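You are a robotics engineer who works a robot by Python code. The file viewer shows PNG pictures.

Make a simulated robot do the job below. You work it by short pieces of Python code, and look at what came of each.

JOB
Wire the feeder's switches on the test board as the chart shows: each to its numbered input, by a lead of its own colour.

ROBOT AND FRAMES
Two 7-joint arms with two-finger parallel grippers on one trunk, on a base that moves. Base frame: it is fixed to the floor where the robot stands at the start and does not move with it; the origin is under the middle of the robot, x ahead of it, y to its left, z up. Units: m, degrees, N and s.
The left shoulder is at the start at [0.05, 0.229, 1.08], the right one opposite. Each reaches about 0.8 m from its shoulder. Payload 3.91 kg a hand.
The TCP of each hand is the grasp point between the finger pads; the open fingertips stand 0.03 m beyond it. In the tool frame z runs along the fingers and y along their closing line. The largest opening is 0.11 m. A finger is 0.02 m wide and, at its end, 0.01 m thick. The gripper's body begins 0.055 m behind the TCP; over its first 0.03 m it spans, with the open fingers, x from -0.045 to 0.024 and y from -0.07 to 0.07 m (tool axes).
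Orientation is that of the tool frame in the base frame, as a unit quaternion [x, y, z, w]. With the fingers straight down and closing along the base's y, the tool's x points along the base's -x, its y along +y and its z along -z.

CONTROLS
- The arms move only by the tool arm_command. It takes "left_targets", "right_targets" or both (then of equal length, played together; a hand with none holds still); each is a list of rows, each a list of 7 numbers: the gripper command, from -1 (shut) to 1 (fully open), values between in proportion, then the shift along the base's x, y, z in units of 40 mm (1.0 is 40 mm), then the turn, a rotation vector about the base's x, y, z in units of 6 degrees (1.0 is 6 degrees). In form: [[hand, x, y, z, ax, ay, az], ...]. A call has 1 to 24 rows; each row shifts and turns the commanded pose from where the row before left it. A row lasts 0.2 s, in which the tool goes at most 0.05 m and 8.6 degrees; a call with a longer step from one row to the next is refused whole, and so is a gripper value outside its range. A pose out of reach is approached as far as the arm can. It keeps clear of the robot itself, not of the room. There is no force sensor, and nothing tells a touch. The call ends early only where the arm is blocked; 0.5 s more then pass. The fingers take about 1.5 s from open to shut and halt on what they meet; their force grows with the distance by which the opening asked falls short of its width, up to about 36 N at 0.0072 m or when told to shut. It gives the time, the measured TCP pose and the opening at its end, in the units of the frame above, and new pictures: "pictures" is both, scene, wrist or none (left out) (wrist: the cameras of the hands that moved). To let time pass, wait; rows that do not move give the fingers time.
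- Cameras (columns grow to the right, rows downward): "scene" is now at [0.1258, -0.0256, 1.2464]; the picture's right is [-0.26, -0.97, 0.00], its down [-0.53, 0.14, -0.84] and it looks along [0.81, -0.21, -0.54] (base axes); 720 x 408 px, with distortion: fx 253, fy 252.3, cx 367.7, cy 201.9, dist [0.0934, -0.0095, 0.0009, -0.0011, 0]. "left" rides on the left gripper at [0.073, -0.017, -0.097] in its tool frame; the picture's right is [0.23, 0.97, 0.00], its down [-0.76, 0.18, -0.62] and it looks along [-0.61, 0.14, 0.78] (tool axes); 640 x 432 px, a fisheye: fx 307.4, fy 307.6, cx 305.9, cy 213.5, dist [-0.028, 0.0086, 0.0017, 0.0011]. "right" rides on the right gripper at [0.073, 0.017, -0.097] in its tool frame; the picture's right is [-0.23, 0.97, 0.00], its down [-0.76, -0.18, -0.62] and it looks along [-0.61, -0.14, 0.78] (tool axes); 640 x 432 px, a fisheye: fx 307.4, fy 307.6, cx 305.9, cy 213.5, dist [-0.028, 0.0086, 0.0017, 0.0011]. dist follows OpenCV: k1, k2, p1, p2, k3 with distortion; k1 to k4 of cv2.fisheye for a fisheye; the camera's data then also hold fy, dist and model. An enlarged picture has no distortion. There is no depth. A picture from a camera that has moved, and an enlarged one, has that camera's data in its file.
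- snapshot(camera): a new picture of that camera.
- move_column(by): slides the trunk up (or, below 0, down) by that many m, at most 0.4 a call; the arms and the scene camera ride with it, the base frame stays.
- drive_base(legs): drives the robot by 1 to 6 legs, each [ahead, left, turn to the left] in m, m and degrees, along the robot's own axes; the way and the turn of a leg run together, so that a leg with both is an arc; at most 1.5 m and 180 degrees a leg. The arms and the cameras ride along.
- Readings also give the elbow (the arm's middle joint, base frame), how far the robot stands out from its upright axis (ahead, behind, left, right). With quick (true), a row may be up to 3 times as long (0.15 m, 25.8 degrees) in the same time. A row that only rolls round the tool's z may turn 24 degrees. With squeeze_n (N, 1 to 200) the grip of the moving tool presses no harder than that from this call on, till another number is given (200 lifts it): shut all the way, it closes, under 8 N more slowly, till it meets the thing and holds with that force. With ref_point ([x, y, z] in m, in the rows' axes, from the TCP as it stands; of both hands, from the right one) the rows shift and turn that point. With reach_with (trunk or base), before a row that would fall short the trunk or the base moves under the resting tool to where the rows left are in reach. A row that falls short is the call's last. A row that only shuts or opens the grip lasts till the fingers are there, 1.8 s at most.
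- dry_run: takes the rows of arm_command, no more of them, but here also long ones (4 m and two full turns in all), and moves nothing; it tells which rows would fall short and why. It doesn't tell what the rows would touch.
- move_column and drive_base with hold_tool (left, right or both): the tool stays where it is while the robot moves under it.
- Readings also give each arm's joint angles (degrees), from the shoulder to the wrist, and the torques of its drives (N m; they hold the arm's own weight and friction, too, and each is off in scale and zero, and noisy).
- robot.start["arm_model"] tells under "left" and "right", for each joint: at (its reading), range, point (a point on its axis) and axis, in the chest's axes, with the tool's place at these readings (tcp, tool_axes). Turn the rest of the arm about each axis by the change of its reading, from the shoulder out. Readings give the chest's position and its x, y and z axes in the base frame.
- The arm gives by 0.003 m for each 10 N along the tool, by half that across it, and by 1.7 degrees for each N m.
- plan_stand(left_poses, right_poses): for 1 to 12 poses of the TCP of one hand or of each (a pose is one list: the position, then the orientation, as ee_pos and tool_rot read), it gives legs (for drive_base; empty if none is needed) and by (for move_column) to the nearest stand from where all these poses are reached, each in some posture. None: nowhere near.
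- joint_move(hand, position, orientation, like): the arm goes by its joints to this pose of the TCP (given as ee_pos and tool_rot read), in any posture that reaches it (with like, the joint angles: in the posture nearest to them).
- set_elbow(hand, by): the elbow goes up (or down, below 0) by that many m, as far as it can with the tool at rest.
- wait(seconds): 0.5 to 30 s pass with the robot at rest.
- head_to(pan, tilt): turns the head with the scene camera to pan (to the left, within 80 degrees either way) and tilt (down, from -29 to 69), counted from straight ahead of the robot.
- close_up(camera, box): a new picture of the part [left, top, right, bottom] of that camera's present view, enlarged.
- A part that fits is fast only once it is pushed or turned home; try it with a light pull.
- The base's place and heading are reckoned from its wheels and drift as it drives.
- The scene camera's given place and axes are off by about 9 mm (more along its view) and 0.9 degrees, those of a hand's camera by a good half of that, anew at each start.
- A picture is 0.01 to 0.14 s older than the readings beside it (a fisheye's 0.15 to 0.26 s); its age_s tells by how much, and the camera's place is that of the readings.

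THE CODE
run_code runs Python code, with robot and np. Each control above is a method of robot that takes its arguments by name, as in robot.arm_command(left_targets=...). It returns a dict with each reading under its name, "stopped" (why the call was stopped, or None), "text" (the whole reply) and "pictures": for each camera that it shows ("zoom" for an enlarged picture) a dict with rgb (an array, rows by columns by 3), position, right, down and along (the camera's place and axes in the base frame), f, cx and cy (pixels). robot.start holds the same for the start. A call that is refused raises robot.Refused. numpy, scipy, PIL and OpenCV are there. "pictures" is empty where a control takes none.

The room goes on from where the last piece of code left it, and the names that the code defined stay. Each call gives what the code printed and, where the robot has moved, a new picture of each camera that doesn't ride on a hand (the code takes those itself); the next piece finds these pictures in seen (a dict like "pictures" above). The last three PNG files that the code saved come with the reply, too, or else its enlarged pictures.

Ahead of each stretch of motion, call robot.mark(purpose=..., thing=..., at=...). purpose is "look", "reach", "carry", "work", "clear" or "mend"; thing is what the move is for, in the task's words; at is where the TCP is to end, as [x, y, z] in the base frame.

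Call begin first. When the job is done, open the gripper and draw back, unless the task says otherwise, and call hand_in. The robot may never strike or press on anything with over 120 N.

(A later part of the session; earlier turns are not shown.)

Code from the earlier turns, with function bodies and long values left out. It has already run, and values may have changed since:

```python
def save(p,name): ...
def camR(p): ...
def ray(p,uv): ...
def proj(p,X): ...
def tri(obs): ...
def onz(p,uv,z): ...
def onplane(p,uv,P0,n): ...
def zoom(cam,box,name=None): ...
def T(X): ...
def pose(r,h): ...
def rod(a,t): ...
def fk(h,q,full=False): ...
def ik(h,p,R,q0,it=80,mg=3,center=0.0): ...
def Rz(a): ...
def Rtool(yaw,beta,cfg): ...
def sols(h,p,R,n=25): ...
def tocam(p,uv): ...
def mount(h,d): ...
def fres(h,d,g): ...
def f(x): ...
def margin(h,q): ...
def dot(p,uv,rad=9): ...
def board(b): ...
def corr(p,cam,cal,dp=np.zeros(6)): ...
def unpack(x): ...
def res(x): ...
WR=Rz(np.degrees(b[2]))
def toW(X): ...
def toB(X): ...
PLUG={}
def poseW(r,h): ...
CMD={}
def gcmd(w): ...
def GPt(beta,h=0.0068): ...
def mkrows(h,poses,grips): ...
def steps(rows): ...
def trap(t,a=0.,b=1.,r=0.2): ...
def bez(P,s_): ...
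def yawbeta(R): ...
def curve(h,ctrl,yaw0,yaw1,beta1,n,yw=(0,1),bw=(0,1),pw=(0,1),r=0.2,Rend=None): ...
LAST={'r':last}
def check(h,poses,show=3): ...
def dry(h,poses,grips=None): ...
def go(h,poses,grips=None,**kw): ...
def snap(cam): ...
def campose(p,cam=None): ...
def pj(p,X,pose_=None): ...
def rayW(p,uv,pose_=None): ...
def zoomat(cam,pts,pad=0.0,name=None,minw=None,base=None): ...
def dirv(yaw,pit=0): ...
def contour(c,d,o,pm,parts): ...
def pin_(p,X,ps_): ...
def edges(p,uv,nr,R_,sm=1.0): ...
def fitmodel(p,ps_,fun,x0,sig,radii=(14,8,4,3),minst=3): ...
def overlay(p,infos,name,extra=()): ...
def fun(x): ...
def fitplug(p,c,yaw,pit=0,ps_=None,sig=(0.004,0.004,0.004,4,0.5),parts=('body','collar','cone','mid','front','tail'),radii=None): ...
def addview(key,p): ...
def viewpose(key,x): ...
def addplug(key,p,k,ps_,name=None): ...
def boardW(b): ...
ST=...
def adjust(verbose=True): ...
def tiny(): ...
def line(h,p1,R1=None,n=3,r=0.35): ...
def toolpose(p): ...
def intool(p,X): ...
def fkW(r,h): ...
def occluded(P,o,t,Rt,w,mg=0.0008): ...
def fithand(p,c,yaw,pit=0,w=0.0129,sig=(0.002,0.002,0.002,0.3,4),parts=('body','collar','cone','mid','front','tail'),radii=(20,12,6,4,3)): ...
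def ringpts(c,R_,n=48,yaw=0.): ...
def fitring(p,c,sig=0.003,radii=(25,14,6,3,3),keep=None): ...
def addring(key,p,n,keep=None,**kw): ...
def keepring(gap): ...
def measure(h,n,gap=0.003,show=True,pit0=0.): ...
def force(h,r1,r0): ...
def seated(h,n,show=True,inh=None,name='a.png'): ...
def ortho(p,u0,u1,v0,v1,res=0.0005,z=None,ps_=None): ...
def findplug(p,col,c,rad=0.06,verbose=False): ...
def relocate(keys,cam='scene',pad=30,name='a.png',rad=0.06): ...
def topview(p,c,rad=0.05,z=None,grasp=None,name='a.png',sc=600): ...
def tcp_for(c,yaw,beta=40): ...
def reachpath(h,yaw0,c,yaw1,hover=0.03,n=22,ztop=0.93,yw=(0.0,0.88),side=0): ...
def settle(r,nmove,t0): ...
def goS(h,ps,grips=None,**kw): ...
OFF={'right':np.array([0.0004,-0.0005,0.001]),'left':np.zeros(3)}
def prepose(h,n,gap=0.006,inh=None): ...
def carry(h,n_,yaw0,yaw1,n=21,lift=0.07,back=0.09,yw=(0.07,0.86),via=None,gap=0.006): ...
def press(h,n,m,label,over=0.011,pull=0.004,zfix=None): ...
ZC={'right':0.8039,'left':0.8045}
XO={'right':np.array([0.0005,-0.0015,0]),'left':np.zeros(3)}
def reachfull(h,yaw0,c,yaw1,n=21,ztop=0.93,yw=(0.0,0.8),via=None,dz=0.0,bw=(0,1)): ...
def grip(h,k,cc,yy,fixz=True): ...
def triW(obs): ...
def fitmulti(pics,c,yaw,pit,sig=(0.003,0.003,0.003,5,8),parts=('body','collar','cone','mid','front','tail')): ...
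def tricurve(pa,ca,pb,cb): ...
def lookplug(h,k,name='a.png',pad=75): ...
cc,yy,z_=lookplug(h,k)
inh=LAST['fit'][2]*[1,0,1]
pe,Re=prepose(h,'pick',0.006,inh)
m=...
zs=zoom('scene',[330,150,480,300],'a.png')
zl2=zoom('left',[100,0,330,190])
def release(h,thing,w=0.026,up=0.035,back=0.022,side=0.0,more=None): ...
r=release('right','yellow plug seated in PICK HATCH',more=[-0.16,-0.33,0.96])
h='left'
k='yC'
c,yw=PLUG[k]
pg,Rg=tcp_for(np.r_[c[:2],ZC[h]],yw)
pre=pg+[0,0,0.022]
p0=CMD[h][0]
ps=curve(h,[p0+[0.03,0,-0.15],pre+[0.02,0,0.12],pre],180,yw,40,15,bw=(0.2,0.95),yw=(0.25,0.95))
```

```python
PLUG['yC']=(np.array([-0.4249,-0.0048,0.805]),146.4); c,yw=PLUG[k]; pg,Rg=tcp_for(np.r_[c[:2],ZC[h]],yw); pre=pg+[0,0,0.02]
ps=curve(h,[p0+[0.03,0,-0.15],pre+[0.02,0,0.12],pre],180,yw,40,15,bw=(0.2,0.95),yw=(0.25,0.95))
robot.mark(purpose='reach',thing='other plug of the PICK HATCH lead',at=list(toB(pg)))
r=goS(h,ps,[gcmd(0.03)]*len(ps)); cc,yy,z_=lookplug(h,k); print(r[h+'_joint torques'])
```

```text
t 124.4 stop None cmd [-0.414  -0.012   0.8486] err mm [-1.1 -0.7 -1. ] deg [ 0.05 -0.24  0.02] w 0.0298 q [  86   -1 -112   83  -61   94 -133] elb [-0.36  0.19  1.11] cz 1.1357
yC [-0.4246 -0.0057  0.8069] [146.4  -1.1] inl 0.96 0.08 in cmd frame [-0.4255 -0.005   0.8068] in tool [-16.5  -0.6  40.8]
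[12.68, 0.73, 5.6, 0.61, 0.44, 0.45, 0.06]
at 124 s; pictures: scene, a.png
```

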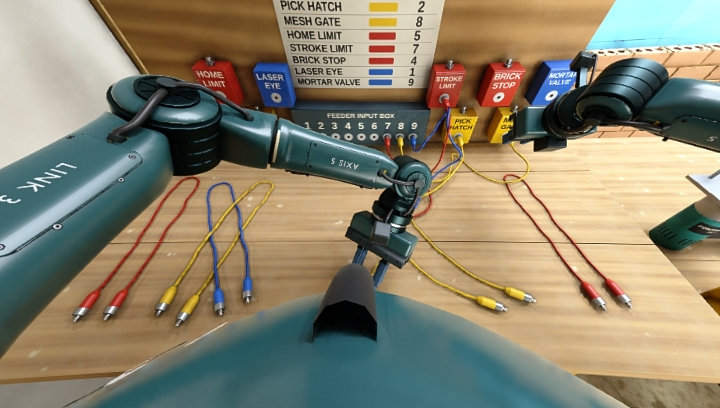

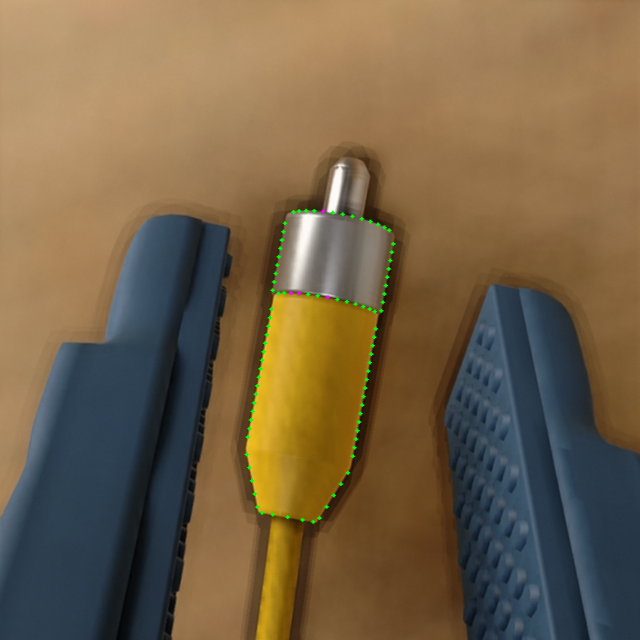

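```python
pg,Rg=tcp_for(cc-[0,0,0.0005],yy); r0=LAST['r']
r=goS(h,line(h,pg,Rg,3),[gcmd(0.027)]*3); print(force(h,r,r0)[0])
cc,yy,z_=lookplug(h,k); inh=LAST['fit'][2]*[1,0,1]
def vert(v): return v[2]*np.cos(np.radians(40))-v[0]*np.sin(np.radians(40))
print('vertical',vert(inh))
def carry2(h,n_,yaw0,yaw1,via,inh=None,n=21,yw=(0.08,0.85),lift=0.09,tail=(-0.05,0,0.004)):
    pe,Re=prepose(h,n_,0.006,inh); p0=CMD[h][0]
    return curve(h,[p0+[0,0,lift]]+[np.array(v,float) for v in via]+[pe+tail,pe],yaw0,yaw1+np.degrees(ST['b'][2]),40,n,yw=yw,r=0.18)
OFF['left']=np.array([0,0,0.002])
ps=carry2(h,'2',yy,360,[[-0.33,0.08,0.92],[-0.18,0.13,0.91]],inh); check(h,ps,2); dry(h,ps)
```

```text
t 125.7 stop None cmd [-0.4146 -0.0122  0.8304] err mm [-0.1  0.4 -1.2] deg [ 0.05 -0.24  0.02] w 0.0267 q [  84   -2 -113   82  -63   93 -134] elb [-0.36  0.19  1.09] cz 1.1357
[ 0.1 -0.2 -0.7]
yC [-0.4255 -0.006   0.8073] [146.5  -0.7] inl 0.96 0.11 in cmd frame [-0.4257 -0.0051  0.8068] in tool [-5.1 -0.3 26.6]
vertical 0.023608122776112603
1 [-0.414 -0.011  0.844] [  83.    0. -109.   83.  -64.   97. -132.] elb [-0.36  0.2   1.09] 
3 [-0.399  0.002  0.877] [  85.   10. -104.   87.  -59.   93. -119.] elb [-0.36  0.25  1.1 ] 
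5 [-0.363  0.029  0.899] [  85.   24. -100.   91.  -55.   85. -102.] elb [-0.38  0.33  1.11] 
7 [-0.32   0.055  0.906] [ 83.  36. -95.  95. -56.  73. -84.] elb [-0.41  0.39  1.1 ] 
9 [-0.275  0.076  0.907] [ 80.  45. -92.  99. -64.  59. -61.] elb [-0.44  0.42  1.1 ] 
11 [-0.227  0.093  0.904] [ 80.  49. -93. 103. -81.  44. -27.] elb [-0.45  0.44  1.1 ] 
13 [-0.179  0.104  0.897] [  79.   46.  -93.  104. -114.   43.   22.] elb [-0.44  0.43  1.09] 
15 [-0.129  0.11   0.888] [  76.   37.  -90.   97. -136.   58.   59.] elb [-0.41  0.39  1.07] 
17 [-0.082  0.11   0.878] [  79.   27.  -94.   82. -136.   61.   69.] elb [-0.39  0.34  1.08] 
19 [-0.056  0.109  0.874] [  81.   24.  -97.   74. -132.   56.   67.] elb [-0.38  0.32  1.09] 
20 [-0.052  0.109  0.873] [  82.   23.  -98.   73. -131.   55.   67.] elb [-0.37  0.32  1.09] 
steps (np.float64(0.0252), np.float64(15.0)) 21
every row is in reach
at 126 s; pictures: scene, a.png
```

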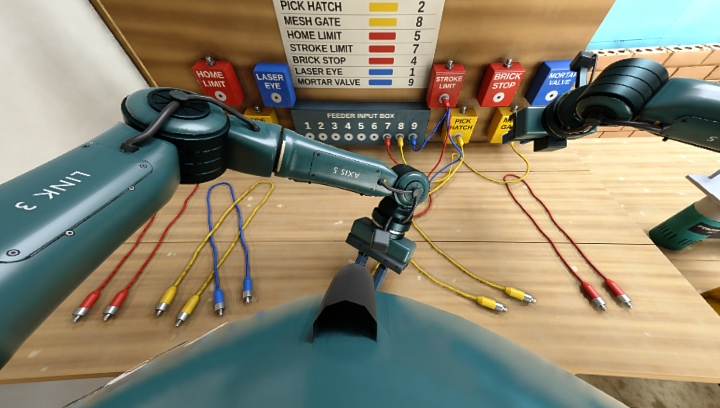

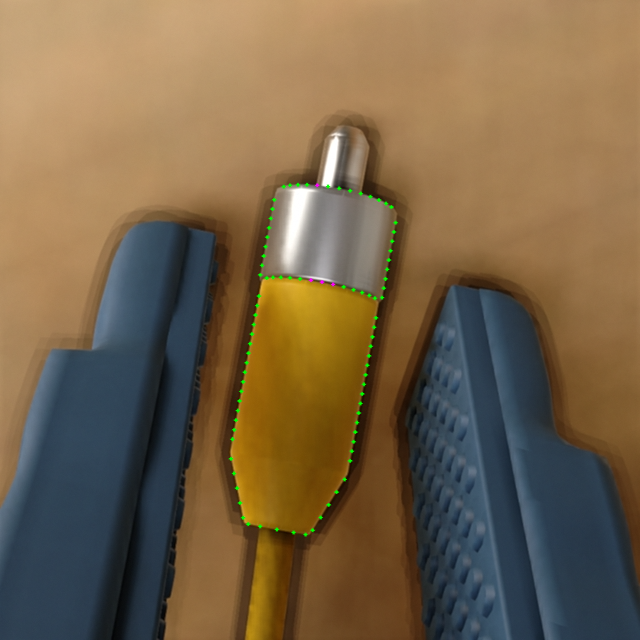

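```python
p1=CMD[h][0]-[0,0,0.001]; r0=LAST['r']
r=go(h,[(p1,CMD[h][1])]*2,[gcmd(0.022),-1]); print(force(h,r,r0)[0])
inh=inh+np.array([0.643,0,-0.766])*0.0008
ps=carry2(h,'2',yy,360,[[-0.33,0.08,0.92],[-0.18,0.13,0.91]],inh)
if 0.0115<r[h+'_gripper_width']<0.0145:
    robot.mark(purpose='carry',thing='yellow plug to input 2',at=list(toB(ps[-1][0]+[0.016,0,0])))
    r=goS(h,ps); INH=inh; m=measure(h,'2',0.006); print('vert',vert(m['inh']),'prior',vert(inh))
zs=zoom('scene',[290,100,540,320],'c.png'); zs['cam']='scene'
```

```text
t 126.4 stop None cmd [-0.4146 -0.0122  0.8294] err mm [-0.3 -0.2 -0.3] deg [-0.01 -0.13  0.17] w 0.0128 q [  84   -2 -113   82  -63   93 -134] elb [-0.36  0.19  1.09] cz 1.1358
[ 0.2  1.3 -2.5]
t 131.7 stop None cmd [-0.0524  0.1086  0.8726] err mm [-0.8 -1.  -0.6] deg [ 0.04 -0.09  0.05] w 0.0128 q [  92   20 -117   73 -123   46   76] elb [-0.37  0.31  1.14] cz 1.1392
plug in tool [-5.4  0.2 27. ] yaw,pit [-0.5 -0.1] inl 1.0 | ring [-0.0028  0.109   0.8482] 0.98 0.21 in tool [23.15 -0.55 51.11] | hole-tip mm [6.33 0.96 0.06]
vert 0.024141257467852142 prior 0.022808040794946534
at 132 s; pictures: scene, a.png, b.png, c.png
```

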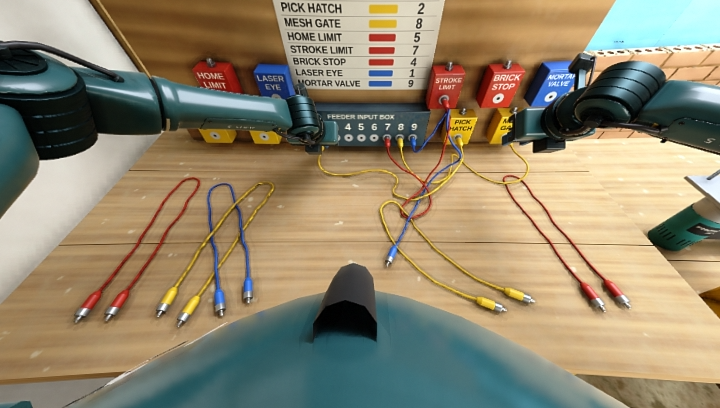

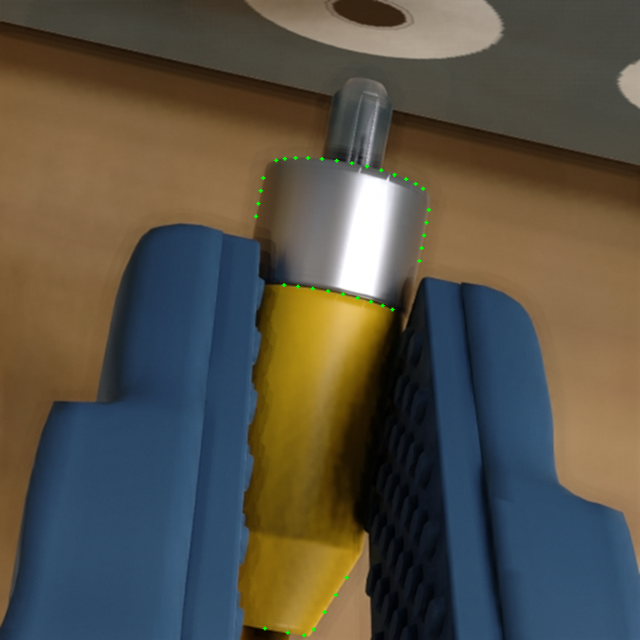

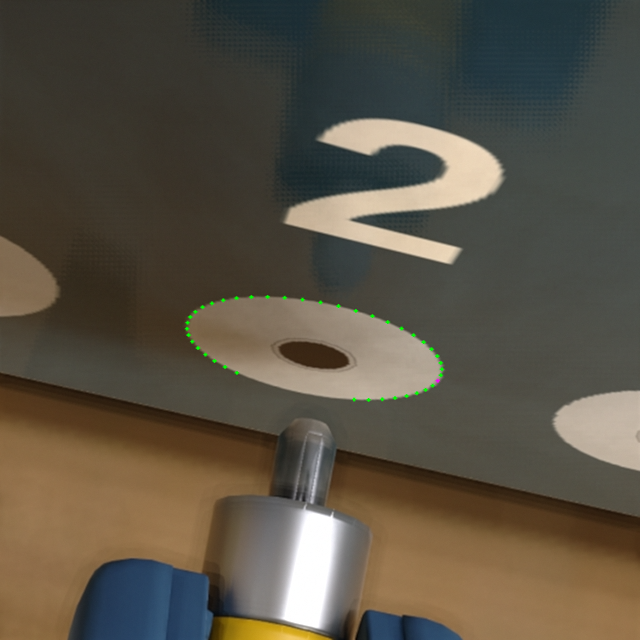

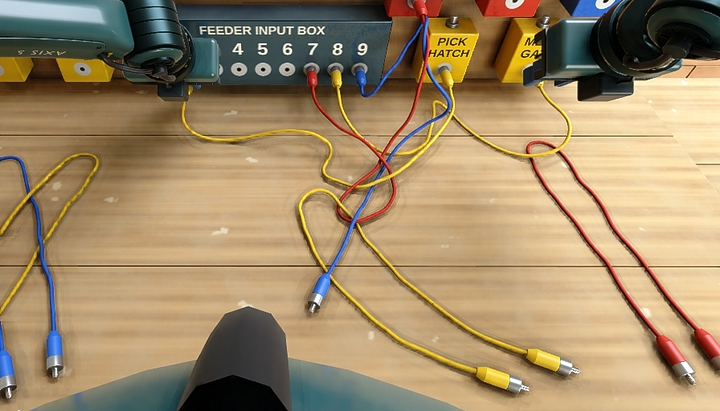

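```python
a,b_,pn_=press(h,'2',m,'yellow plug in input 2',over=0.011,pull=0.002,zfix=m['d'][2]-0.0007)
INH=np.array([-0.0056,-0.0001,0.0272])
z_=relocate(['bC'],pad=25,name='a.png')
c,yw=PLUG['bC']; topview(z_,c,0.05,z=0.801,grasp=[(c,yw,0.024)],name='c.png')
```

```text
correction mm [ 6.33  0.96 -0.64]
t 133.4 stop None cmd [-0.0254  0.1095  0.8732] err mm [-12.4  -0.4  -0.8] deg [0.14 1.16 0.05] w 0.0128 q [  90   17 -116   65 -117   45   68] elb [-0.36  0.29  1.13] cz 1.1395
force [27.2 -4.1 -3.9]
plug in tool [-5.6  0.3 27.5] yaw,pit [-0.  -0.5] inl 0.84 | ring [-0.0027  0.1094  0.8498] 1.0 0.12 in tool [11.11  0.18 40.68] | ring-face mm [-0.04  0.14  0.45]
t 134.7 stop None cmd [-0.0389  0.1095  0.872 ] err mm [ 0.6 -2.  -0.6] deg [ 0.09 -0.34  0.05] w 0.0128 q [  91   18 -116   68 -121   45   72] elb [-0.36  0.3   1.14] cz 1.1388
force [-2.7 -1.6 -1.3]
plug in tool [-5.7  0.3 27.6] yaw,pit [-0.  -0.3] inl 0.8 | ring [-0.003   0.109   0.8478] 1.0 0.1 in tool [10.93  0.2  40.93] | ring-face mm [-0.01  0.16  0.78]
HOLDS
bC [-0.3466 -0.068   0.8049] [155.7   0.1] inl 0.91 moved mm [-0.1 -0.9]
at 135 s; pictures: scene, b.png, a.png, c.png
```

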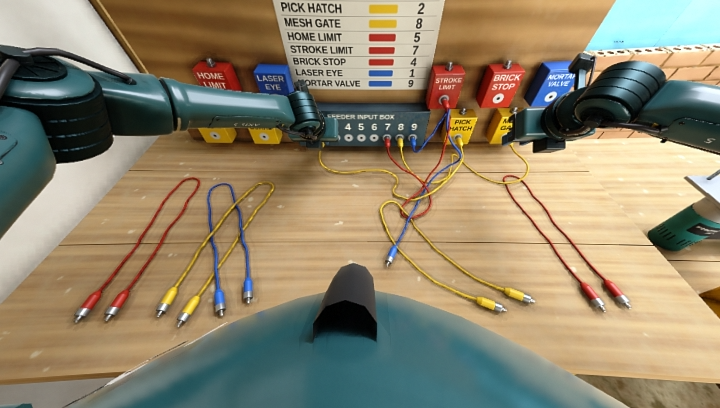

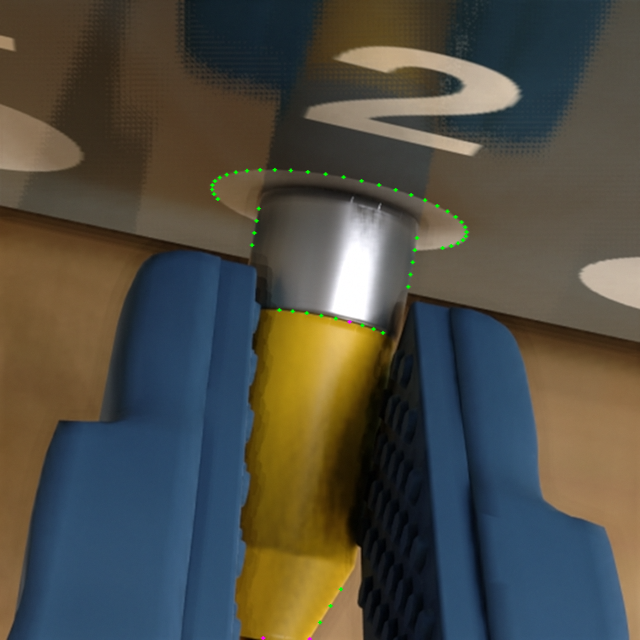

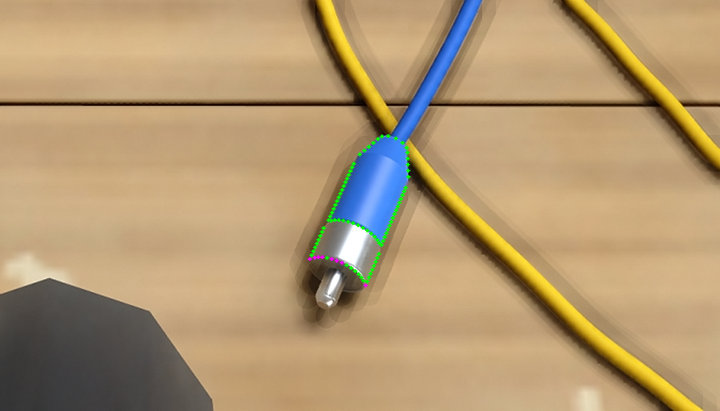

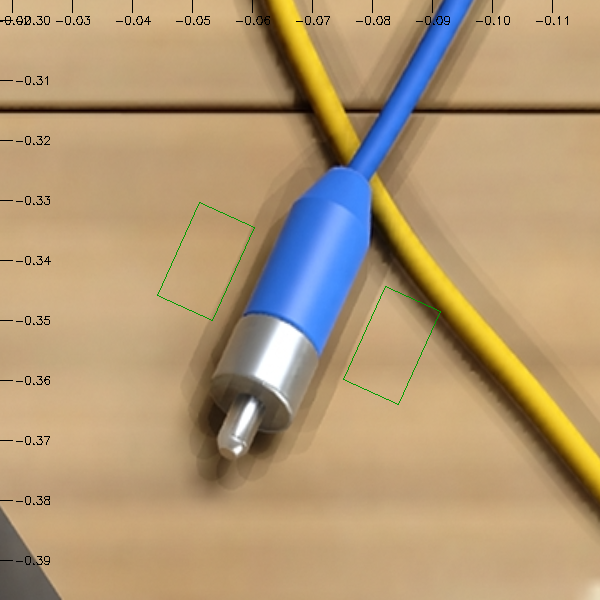

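```python
r=release('left','yellow plug seated in input 2',more=[-0.15,0.19,0.96])
h='right'; k='bC'; c,yw=PLUG[k]; p0=CMD[h][0]
ps=reachfull(h,0,c,yw,n=17,via=[np.array([-0.28,-0.27,0.97])],dz=0.0004); check(h,ps,4); dry(h,ps)
robot.mark(purpose='reach',thing='other plug of the blue lead for MORTAR VALVE',at=list(toB(ps[-1][0])))
r=goS(h,ps,[gcmd(0.026)]*len(ps)); print(r[h+'_joint torques'])
cc,yy,z_=lookplug(h,k); print(vert(LAST['fit'][2]))
```

```text
t 137.3 stop None cmd [-0.15  0.19  0.96] err mm [-1.3 -1.7 -0.5] deg [0.01 0.02 0.04] w 0.0257 q [ 107   44 -119  107 -124   55   78] elb [-0.44  0.42  1.2 ] cz 1.1408
3 [-0.213 -0.29   0.963] [ 78.  74. -82. 110. -90.  48.  -7.] elb [-0.56 -0.53  1.12] 
7 [-0.281 -0.197  0.957] [ 73.  63. -76. 106. -65.  67. -58.] elb [-0.51 -0.51  1.1 ] 
11 [-0.326 -0.099  0.917] [ 76.  36. -85.  93. -61.  88. -91.] elb [-0.41 -0.41  1.08] 
15 [-0.334 -0.075  0.833] [  72.   27.  -93.   83.  -65.   85. -104.] elb [-0.39 -0.36  1.05] 
16 [-0.334 -0.075  0.828] [  72.   27.  -93.   83.  -65.   84. -104.] elb [-0.39 -0.36  1.05] 
steps (np.float64(0.029), np.float64(13.02)) 17
every row is in reach
t 141.3 stop None cmd [-0.3342 -0.0749  0.8284] err mm [-1.4 -0.4  0.9] deg [-0.1  -0.02 -0.06] w 0.0255 q [  70   28  -91   84  -67   86 -103] elb [-0.4  -0.37  1.04] cz 1.1376
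[13.82, 0.15, 4.91, 0.73, 0.21, -0.09, -0.02]
bC [-0.3473 -0.0659  0.805 ] [155.9  -0.5] inl 0.95 0.17 in cmd frame [-0.3469 -0.0665  0.8045] in tool [-3.9  2.4 28. ]
0.023969540031686883
at 142 s; pictures: scene, a.png
```

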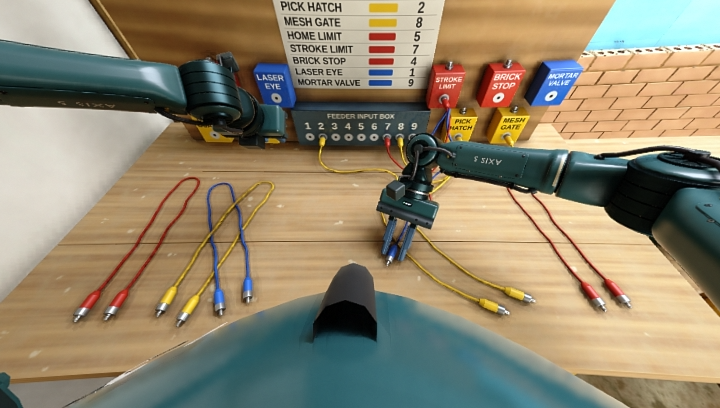

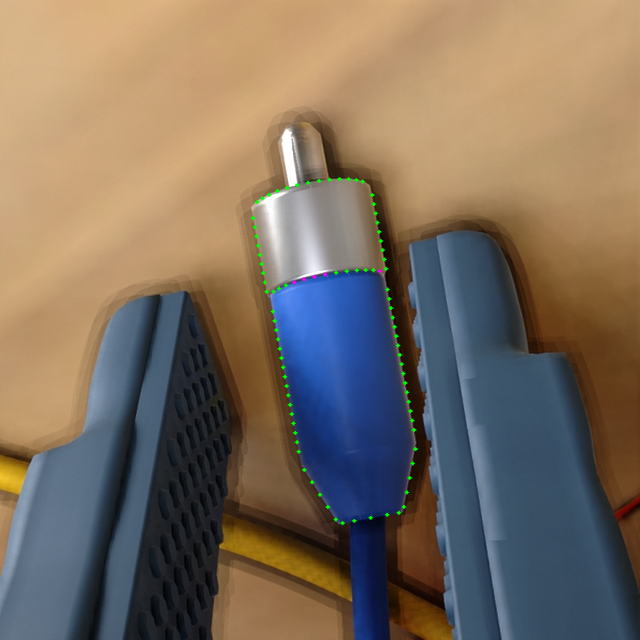

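```python
r=grip(h,k,cc,yy); p0=CMD[h][0]; w1=np.array([-0.165,-0.35,0.955])
ps=curve(h,[p0+[0,0,0.10],np.array([-0.34,-0.2,0.94]),np.array([-0.26,-0.3,0.95]),w1],yy,3,40,17,yw=(0.08,0.92),r=0.2); check(h,ps,4)
if 0.0115<r[h+'_gripper_width']<0.0145:
    robot.mark(purpose='carry',thing='blue plug to MORTAR VALVE',at=list(toB(prepose(h,'mortar',-0.0097)[0])))
    r=goS(h,ps); print(r[h+'_joint torques'])
zs=zoom('scene',[370,85,560,240],'a.png'); zs['cam']='scene'
zr=zoom('right',[0,60,330,400],'b.png')
zl=zoomat('left',[[-0.12,-0.2,0.88]],70,'c.png')
```

```text
offset mm [-0.8  3.   0.2] yaw diff 0.3 move [-1.1  2.4  0. ]
t 144.1 stop None cmd [-0.3353 -0.0726  0.8284] err mm [-1.3 -2.1  1.5] deg [ 0.07 -0.02 -0.23] w 0.0132 q [  70   27  -91   84  -67   86 -103] elb [-0.39 -0.36  1.04] cz 1.1376
3 [-0.334 -0.097  0.889] [ 75.  41. -88.  98. -63.  76. -83.] elb [-0.42 -0.43  1.07] 
7 [-0.306 -0.198  0.934] [ 73.  69. -81. 115. -69.  57. -49.] elb [-0.54 -0.52  1.1 ] 
11 [-0.241 -0.293  0.949] [ 71.  79. -78. 118. -98.  46.   3.] elb [-0.58 -0.54  1.12] 
15 [-0.169 -0.348  0.955] [  72.   69.  -75.  108. -122.   58.   42.] elb [-0.54 -0.52  1.1 ] 
16 [-0.165 -0.35   0.955] [  72.   69.  -75.  107. -122.   58.   42.] elb [-0.54 -0.52  1.1 ] 
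t 148.5 stop None cmd [-0.165 -0.35   0.955] err mm [-1.8  1.4  0.4] deg [-0.24  0.42 -0.25] w 0.0132 q [  80   69  -84  107 -121   56   44] elb [-0.53 -0.53  1.12] cz 1.1391
[10.91, 1.94, 6.18, 0.41, -0.47, -0.28, -0.03]
at 149 s; pictures: scene, a.png, b.png, c.png
```

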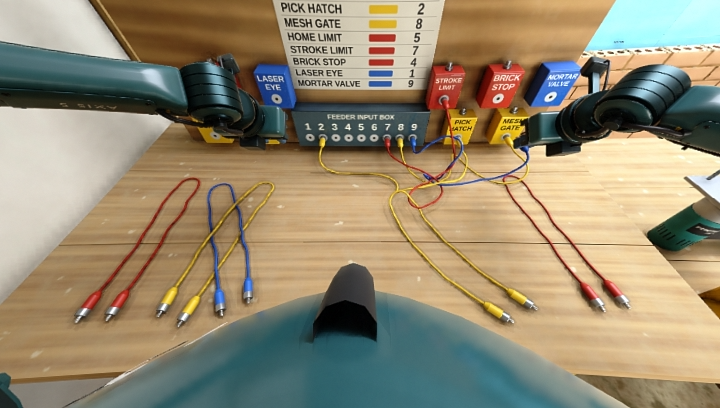

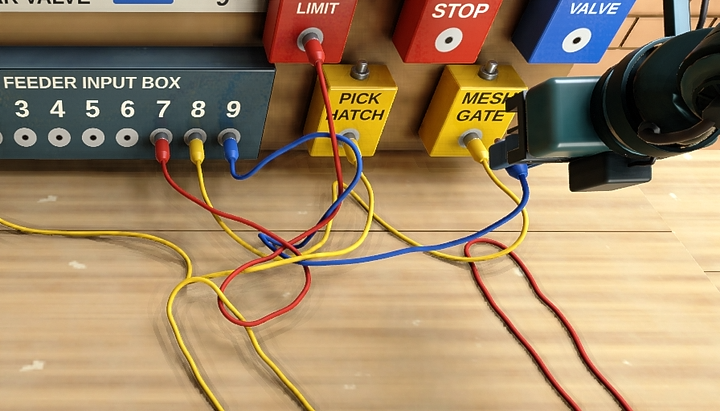

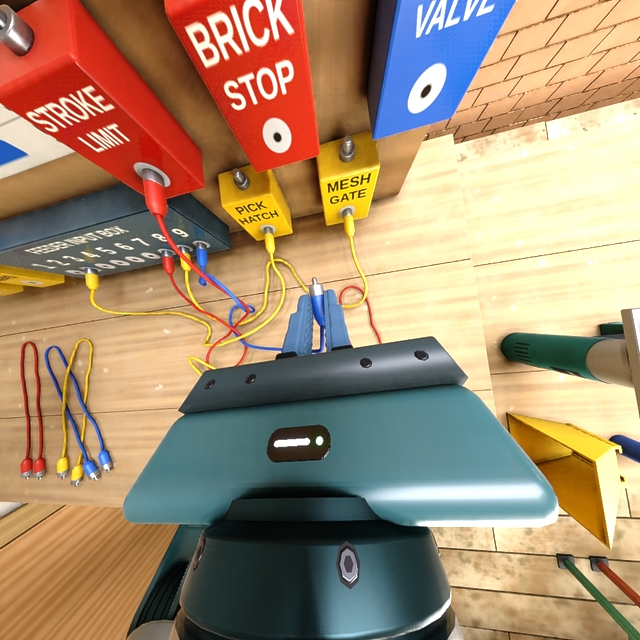

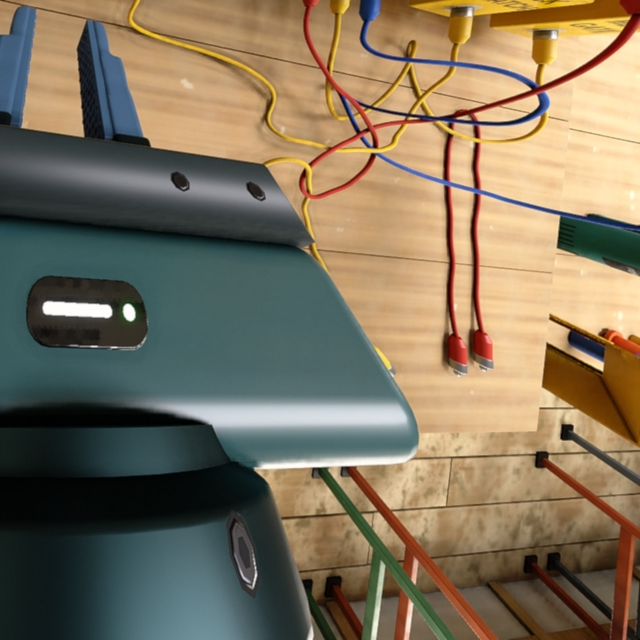

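```python
pe,Re=prepose(h,'mortar',0.006); p0=CMD[h][0]; r0=LAST['r']
ps=curve(h,[p0+[0.02,-0.05,0.015],pe+[-0.06,0,0],pe],3,np.degrees(ST['b'][2]),40,9,r=0.25)
r=goS(h,ps); print(r[h+'_joint torques']); m=measure(h,'mortar',0.006); print('vert',vert(m['inh']))
zs=zoom('scene',[370,85,560,240],'c.png'); zs['cam']='scene'
```

```text
t 151.1 stop None cmd [-0.0528 -0.4559  0.9831] err mm [-0.8  0.8  0.3] deg [-0.26  0.07  0.06] w 0.0132 q [  84   56  -82   66 -102   52   12] elb [-0.47 -0.48  1.12] cz 1.1395
[14.3, 1.1, 5.94, 0.12, -0.3, -0.51, 0.01]
plug in tool [-5.4 -0.3 27.3] yaw,pit [ 0.6 -0.2] inl 0.97 | ring [-0.0016 -0.4541  0.9582] 1.0 0.11 in tool [22.62 -1.72 51.91] | hole-tip mm [ 6.25  1.06 -0.84]
vert 0.024382308700884984
at 151 s; pictures: scene, a.png, b.png, c.png
```

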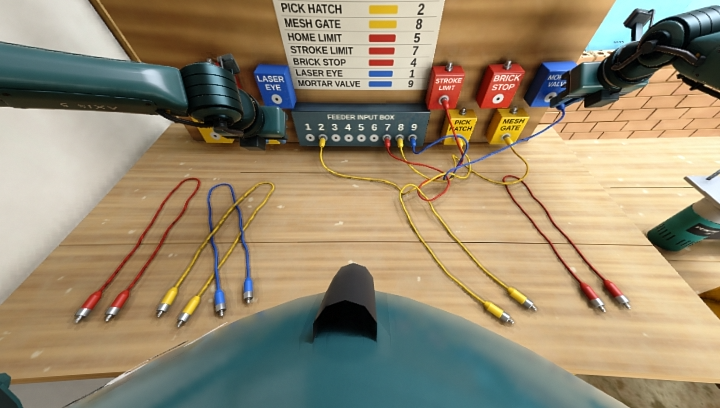

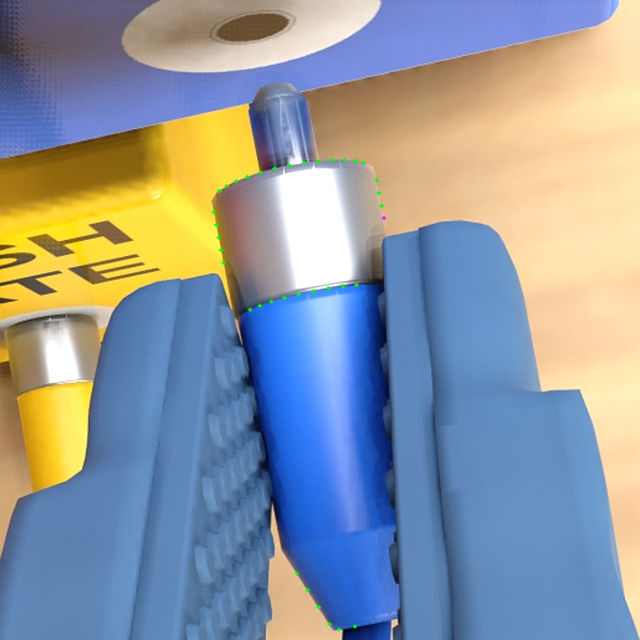

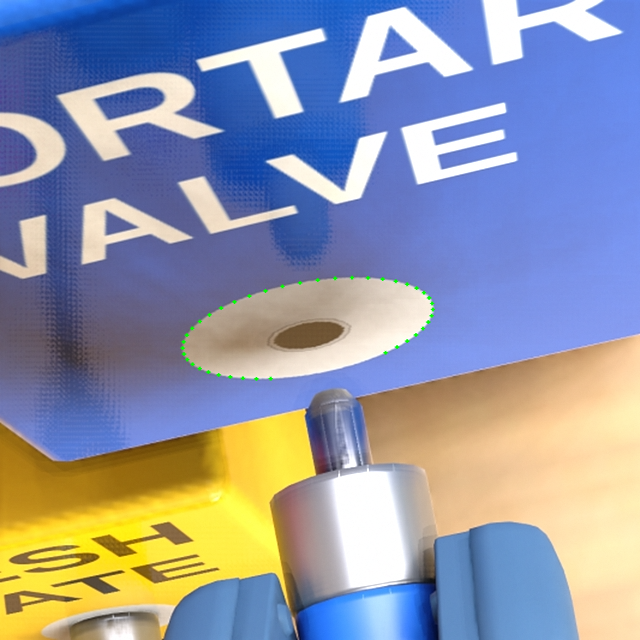

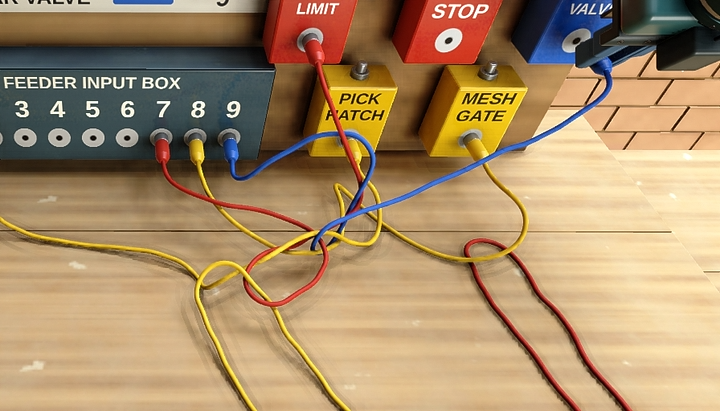

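```python
a,b_,pn_=press(h,'mortar',m,'blue plug in MORTAR VALVE',over=0.011,pull=0.002,zfix=m['d'][2]-0.0004)
PLUG['yE']=(np.array([-0.395,-0.29,0.805]),235.); PLUG['yF']=(np.array([-0.43,-0.24,0.805]),235.)
z_=relocate(['yE','yF','rE','rF'],pad=25,name='a.png',rad=0.045)
```

```text
correction mm [ 6.25  1.06 -1.24]
t 152.9 stop None cmd [-0.0259 -0.4549  0.9831] err mm [-11.3   0.9   0.9] deg [-0.07  1.74  0.26] w 0.0132 q [  85   51  -82   58 -100   54    8] elb [-0.45 -0.47  1.12] cz 1.1396
force [15.4 -3.2  5. ]
plug in tool [-5.7 -0.4 28. ] yaw,pit [ 0.3 -0.9] inl 0.92 | ring [-0.0025 -0.453   0.9582] 1.0 0.09 in tool [11.25 -0.41 40.57] | ring-face mm [-0.23 -0.1   0.98]
t 154.9 stop None cmd [-0.0394 -0.4549  0.9818] err mm [1.9 0.2 0.3] deg [-0.23 -0.26  0.2 ] w 0.0132 q [  84   53  -82   61 -102   52   10] elb [-0.46 -0.47  1.12] cz 1.1396
force [-5.2 -0.4  0.9]
plug in tool [-5.7 -0.3 27.7] yaw,pit [0.5 0.1] inl 0.91 | ring [-0.0032 -0.4548  0.9579] 1.0 0.12 in tool [11.28 -0.37 40.61] | ring-face mm [-0.09 -0.12  1.11]
HOLDS
yE [-0.4295 -0.2927  0.8049] [219.1  -0.2] inl 0.85 moved mm [-34.5  -2.7]
yF [-0.4571 -0.2459  0.8049] [223.7  -0.2] inl 0.89 moved mm [-27.1  -5.9]
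rE not found [(array([ -0.4169,  -0.4178,   0.8049, 189.7236,   1.0139]), 0.5604395604395604), (array([ -0.4101,  -0.4566,   0.805 , 179.6593,   0.5888]), 0.5714285714285714)]
rF not found [(array([ -0.4096,  -0.4612,   0.8049, 190.835 ,   0.2509]), 0.5824175824175825)]
at 155 s; pictures: scene, b.png, a.png
```

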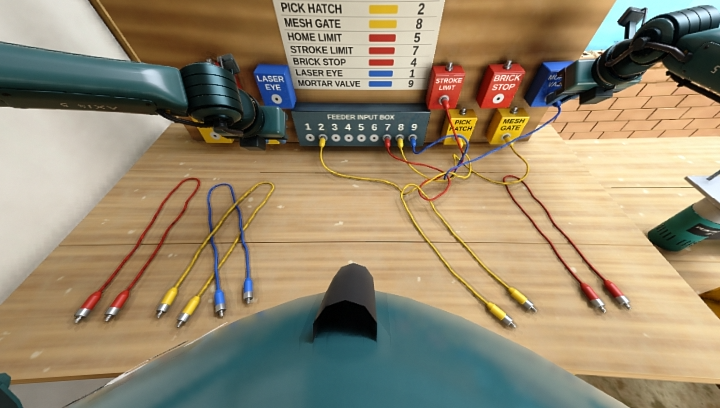

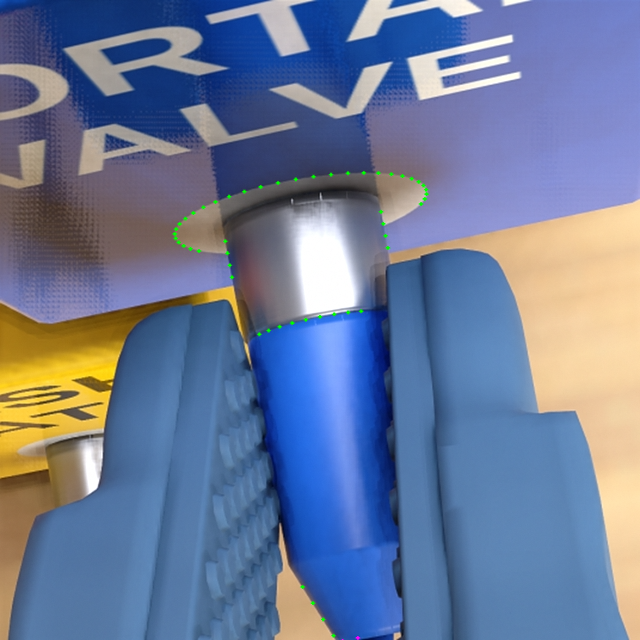

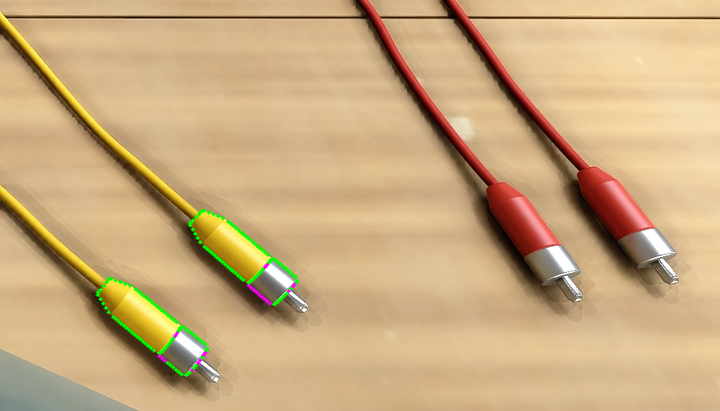

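```python
zs=zoom('scene',[390,165,465,215],'a.png'); zs['cam']='scene'
zl=zoomat('left',[[-0.17,-0.14,0.82]],40,'b.png')
zs2=zoom('scene',[400,125,490,195],'c.png'); zs2['cam']='scene'
```

```text
at 155 s; pictures: a.png, b.png, c.png
```

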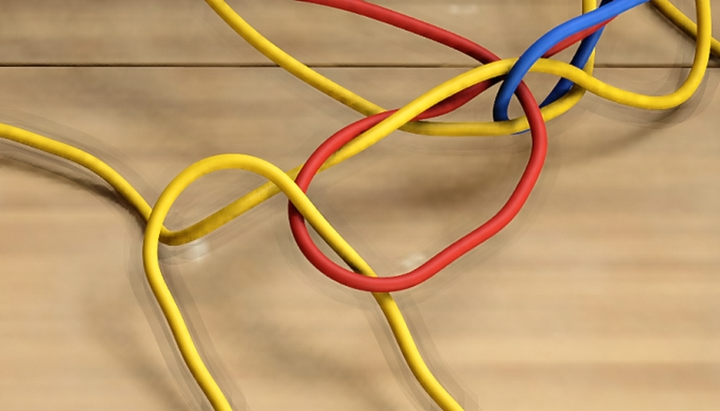

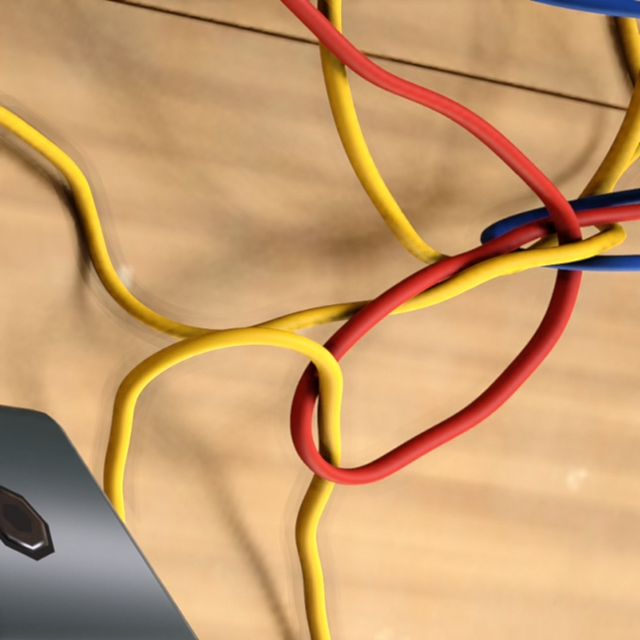

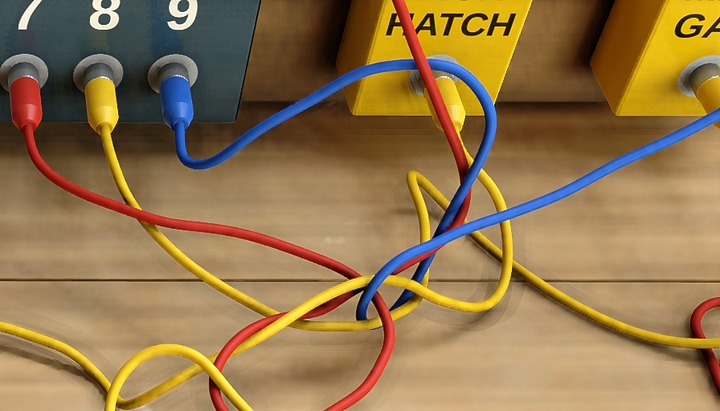

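```python
print('red')
for X,e_ in tricurve(zs,[(345,137),(305,175),(296,215),(320,262),(380,286),(440,263),(500,220),(535,165),(533,110)],zl,[(450,263),(390,300),(340,345),(305,385),(299,425),(312,463),(345,478),(400,455),(470,412),(530,355),(565,295),(570,230),(550,195)]): print(X,e_)
print('yellow')
for X,e_ in tricurve(zs,[(152,260),(165,205),(225,162),(275,176),(310,215),(350,255),(390,310),(420,370)],zl,[(113,510),(122,410),(145,368),(200,342),(260,335),(310,347),(333,380),(331,440),(320,495),(305,530),(312,600)]): print(X,e_)
h='left'
for pos,yaw,beta in(([-0.25,-0.05,1.45],330,85),([-0.22,-0.08,1.47],330,90),([-0.25,0.0,1.45],340,80),([-0.22,-0.1,1.48],320,100)):
    A=Rz(-24.47); c_=np.array(LAST['r']['chest position']); q,e_=ik(h,A.T@(toB(pos)-c_),A.T@WR@Rtool(yaw,beta,2),[100,30,-100,80,-110,40,50],center=5); print(pos,yaw,beta,q.round(0),round(e_,4),toW(A@fk(h,q,True)[2][3]+c_))
```

```text
red
[-0.1662 -0.1592  0.8378] [0.2, 0.2]
[-0.1815 -0.1452  0.8371] [0.1, 0.1]
[-0.1938 -0.1415  0.8332] [0.1, 0.1]
[-0.2116 -0.1462  0.8327] [0.1, 0.1]
[-0.2047 -0.168   0.814 ] [0.1, 0.1]
[-0.1871 -0.1909  0.8041] [0.1, 0.1]
[-0.1939 -0.2017  0.831 ] [0.1, 0.1]
[-0.1742 -0.2154  0.8338] [0.1, 0.1]
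[-0.1542 -0.2181  0.8371] [0.1, 0.1]
yellow
[-0.2031 -0.0995  0.8236] [0.1, 0.1]
[-0.189  -0.1036  0.8322] [0.1, 0.1]
[-0.1815 -0.1208  0.8426] [0.1, 0.1]
[-0.1876 -0.1346  0.843 ] [0.1, 0.1]
[-0.1841 -0.1487  0.8225] [0.1, 0.1]
[-0.1856 -0.1633  0.8062] [0.1, 0.1]
[-0.1902 -0.1788  0.7855] [0.1, 0.1]
[-0.197  -0.1914  0.7641] [0.1, 0.1]
[-0.25, -0.05, 1.45] 330 85 [ 134.   22.  -79.   94. -115.   59.   62.] 0.0 [-0.4539  0.3175  1.3464]
[-0.22, -0.08, 1.47] 330 90 [ 133.   16.  -81.   85. -121.   54.   63.] 0.0 [-0.4437  0.2839  1.349 ]
[-0.25, 0.0, 1.45] 340 80 [ 137.   25.  -79.   94. -111.   70.   62.] 0.0 [-0.4703  0.3323  1.3546]
[-0.22, -0.1, 1.48] 320 100 [ 127.   16.  -79.   86. -133.   40.   69.] 0.0 [-0.4255  0.2886  1.3263]
at 155 s; pictures: none, as the robot has not moved
```

```python
r=release('right','blue plug seated in MORTAR VALVE',up=0.03,more=[-0.2,-0.46,1.02])
h='left'; k='yF'; c,yw=PLUG[k]; ZC['left']=0.8057; XO['left']=np.array([-0.0003,0,0])
ps=reachfull(h,360,c,yw,n=19,via=[np.array([-0.33,0.05,0.99])],ztop=0.94); check(h,ps,3); dry(h,ps); ps_l=ps
```

```text
t 157.6 stop None cmd [-0.2  -0.46  1.02] err mm [-2.7 -0.8  0. ] deg [-0.26 -0.04 -0.18] w 0.0259 q [  84   84  -79  105 -105   58   24] elb [-0.61 -0.55  1.14] cz 1.1404
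2 [-0.185  0.16   0.965] [  95.   53. -102.  114. -121.   53.   52.] elb [-0.46  0.45  1.16] 
5 [-0.263  0.074  0.972] [  89.   51.  -93.  122. -109.   50.   25.] elb [-0.45  0.45  1.14] 
8 [-0.332 -0.023  0.971] [ 84.  38. -89. 120. -95.  50.  -0.] elb [-0.41  0.39  1.12] 
11 [-0.392 -0.124  0.957] [ 80.  16. -87. 107. -81.  57. -28.] elb [-0.37  0.29  1.09] 
14 [-0.44  -0.219  0.909] [ 74.  -6. -89.  84. -75.  64. -53.] elb [-0.37  0.17  1.06] 
17 [-0.448 -0.237  0.835] [ 65. -10. -93.  76. -81.  61. -59.] elb [-0.39  0.14  1.01] 
18 [-0.448 -0.237  0.83 ] [ 64. -10. -93.  75. -82.  62. -59.] elb [-0.39  0.14  1.01] 
steps (np.float64(0.0397), np.float64(10.18)) 19
every row is in reach
at 158 s; pictures: scene
```

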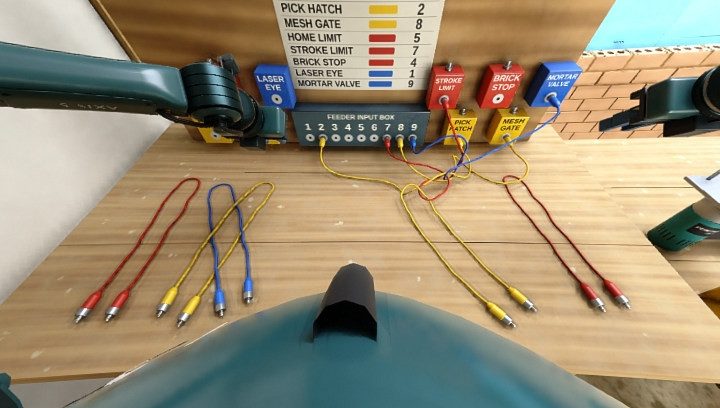

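```python
z_=relocate(['yF','yE'],pad=25,name='b.png',rad=0.03); c,yw=PLUG[k]
ps=reachfull(h,360,c,yw,n=19,via=[np.array([-0.33,0.05,0.99])],ztop=0.94)
robot.mark(purpose='reach',thing='first plug of the yellow lead for SIDE GUARD',at=list(toB(ps[-1][0])))
r=goS(h,ps,[gcmd(0.03)]*len(ps)); print(r[h+'_joint torques'])
cc,yy,z_=lookplug(h,k); print(vert(LAST['fit'][2]))
p0=CMD[h][0]; top=np.array([-0.2,-0.15,1.46])
ps=curve(h,[p0+[0,0,0.12],np.array([-0.22,-0.17,1.02]),np.array([-0.19,-0.165,1.15]),top],yy,325,95,24,yw=(0.08,0.9),bw=(0.25,0.95),r=0.15); check(h,ps,2); dry(h,ps)
```

```text
yF [-0.4571 -0.246   0.8048] [223.4  -0.3] inl 0.92 moved mm [ 0.  -0.1]
yE [-0.4296 -0.2927  0.8048] [219.   -0.2] inl 0.85 moved mm [-0.  0.]
t 162.1 stop None cmd [-0.4479 -0.237   0.8298] err mm [ 0.4 -0.9 -0. ] deg [ 0.17 -0.12 -0.01] w 0.0297 q [  76  -12 -106   75  -64   50  -64] elb [-0.37  0.13  1.06] cz 1.1377
[11.52, -1.7, 6.37, 1.09, 0.36, -0.24, 0.06]
yF [-0.4573 -0.244   0.8051] [222.4  -0.1] inl 0.99 0.09 in cmd frame [-0.4577 -0.244   0.8061] in tool [-6.1  1.5 25.8]
0.02372648188270745
1 [-0.446 -0.236  0.849] [ 73. -10. -99.  77. -71.  56. -60.] elb [-0.38  0.14  1.05] 
3 [-0.42  -0.229  0.9  ] [ 76.  -7. -93.  81. -73.  59. -52.] elb [-0.37  0.16  1.07] 
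5 [-0.374 -0.216  0.951] [ 82.  -2. -88.  84. -74.  59. -41.] elb [-0.36  0.19  1.09] 
7 [-0.326 -0.201  0.999] [ 86.   3. -85.  84. -73.  57. -33.] elb [-0.35  0.21  1.12] 
9 [-0.282 -0.188  1.052] [ 88.   7. -81.  85. -74.  52. -25.] elb [-0.35  0.24  1.13] 
11 [-0.246 -0.177  1.111] [ 92.  11. -78.  86. -78.  45. -13.] elb [-0.36  0.26  1.15] 
13 [-0.221 -0.168  1.176] [ 98.  14. -79.  89. -88.  37.   5.] elb [-0.36  0.28  1.18] 
15 [-0.207 -0.162  1.244] [ 106.   15.  -81.   91. -106.   34.   32.] elb [-0.37  0.28  1.22] 
17 [-0.2   -0.158  1.313] [ 111.   13.  -78.   90. -126.   40.   55.] elb [-0.38  0.27  1.25] 
19 [-0.199 -0.154  1.383] [ 118.    9.  -78.   86. -137.   48.   68.] elb [-0.39  0.25  1.29] 
21 [-0.199 -0.151  1.441] [ 125.    6.  -79.   79. -135.   47.   69.] elb [-0.41  0.23  1.32] 
23 [-0.2  -0.15  1.46] [ 128.    6.  -81.   76. -132.   45.   68.] elb [-0.42  0.23  1.33] 
steps (np.float64(0.035), np.float64(7.15)) 24
every row is in reach
at 162 s; pictures: scene, b.png, a.png
```

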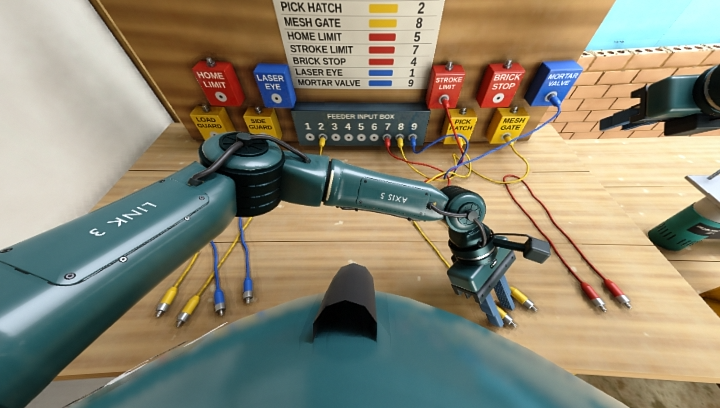

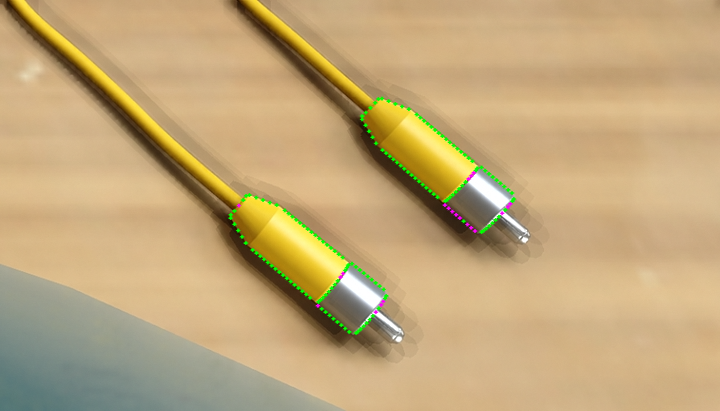

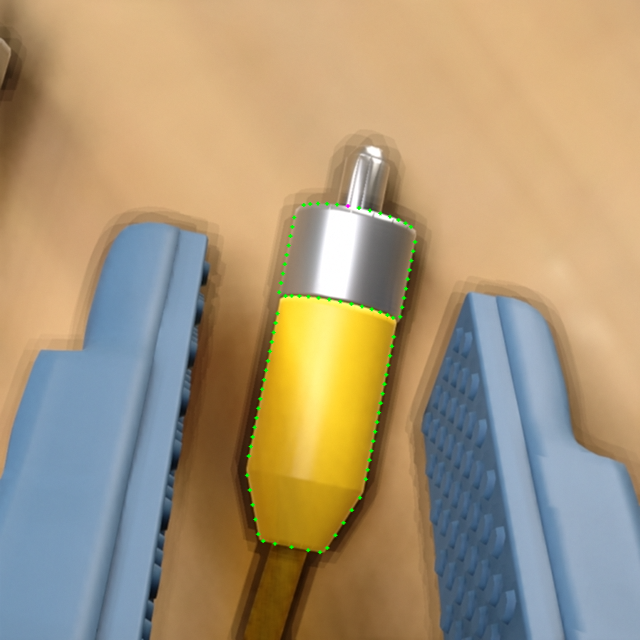

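```python
r=grip(h,k,cc,yy); p0=CMD[h][0]
ps=curve(h,[p0+[0,0,0.12],np.array([-0.22,-0.17,1.02]),np.array([-0.19,-0.165,1.15]),top],yy,325,95,24,yw=(0.08,0.9),bw=(0.25,0.95),r=0.15)
if 0.0115<r[h+'_gripper_width']<0.0145:
    robot.mark(purpose='carry',thing='yellow lead up out of the red loop, then to SIDE GUARD',at=list(toB(top)))
    r=go(h,ps); print(r[h+'_joint torques'])
zs=zoom('scene',[370,85,520,230],'a.png'); zs['cam']='scene'
zr=zoomat('right',[[-0.18,-0.17,0.86]],60,'b.png')
```

```text
offset mm [-0.2  2.   0.4] yaw diff -1.0 move [ 0.1  1.6 -0. ]
t 162.8 stop None cmd [-0.4478 -0.2354  0.8298] err mm [-0.7 -0.1 -0. ] deg [ 0.17 -0.12 -0.01] w 0.0132 q [  76  -12 -106   76  -64   50  -64] elb [-0.38  0.14  1.06] cz 1.1377
t 168.7 stop None cmd [-0.2  -0.15  1.46] err mm [-0.3 -0.7  0.4] deg [-0.08  0.21 -0.15] w 0.0132 q [ 129    6  -82   76 -131   45   69] elb [-0.42  0.23  1.34] cz 1.1408
[11.68, 4.47, 5.44, -2.79, -0.84, -0.36, 0.07]
at 169 s; pictures: scene, a.png, b.png
```

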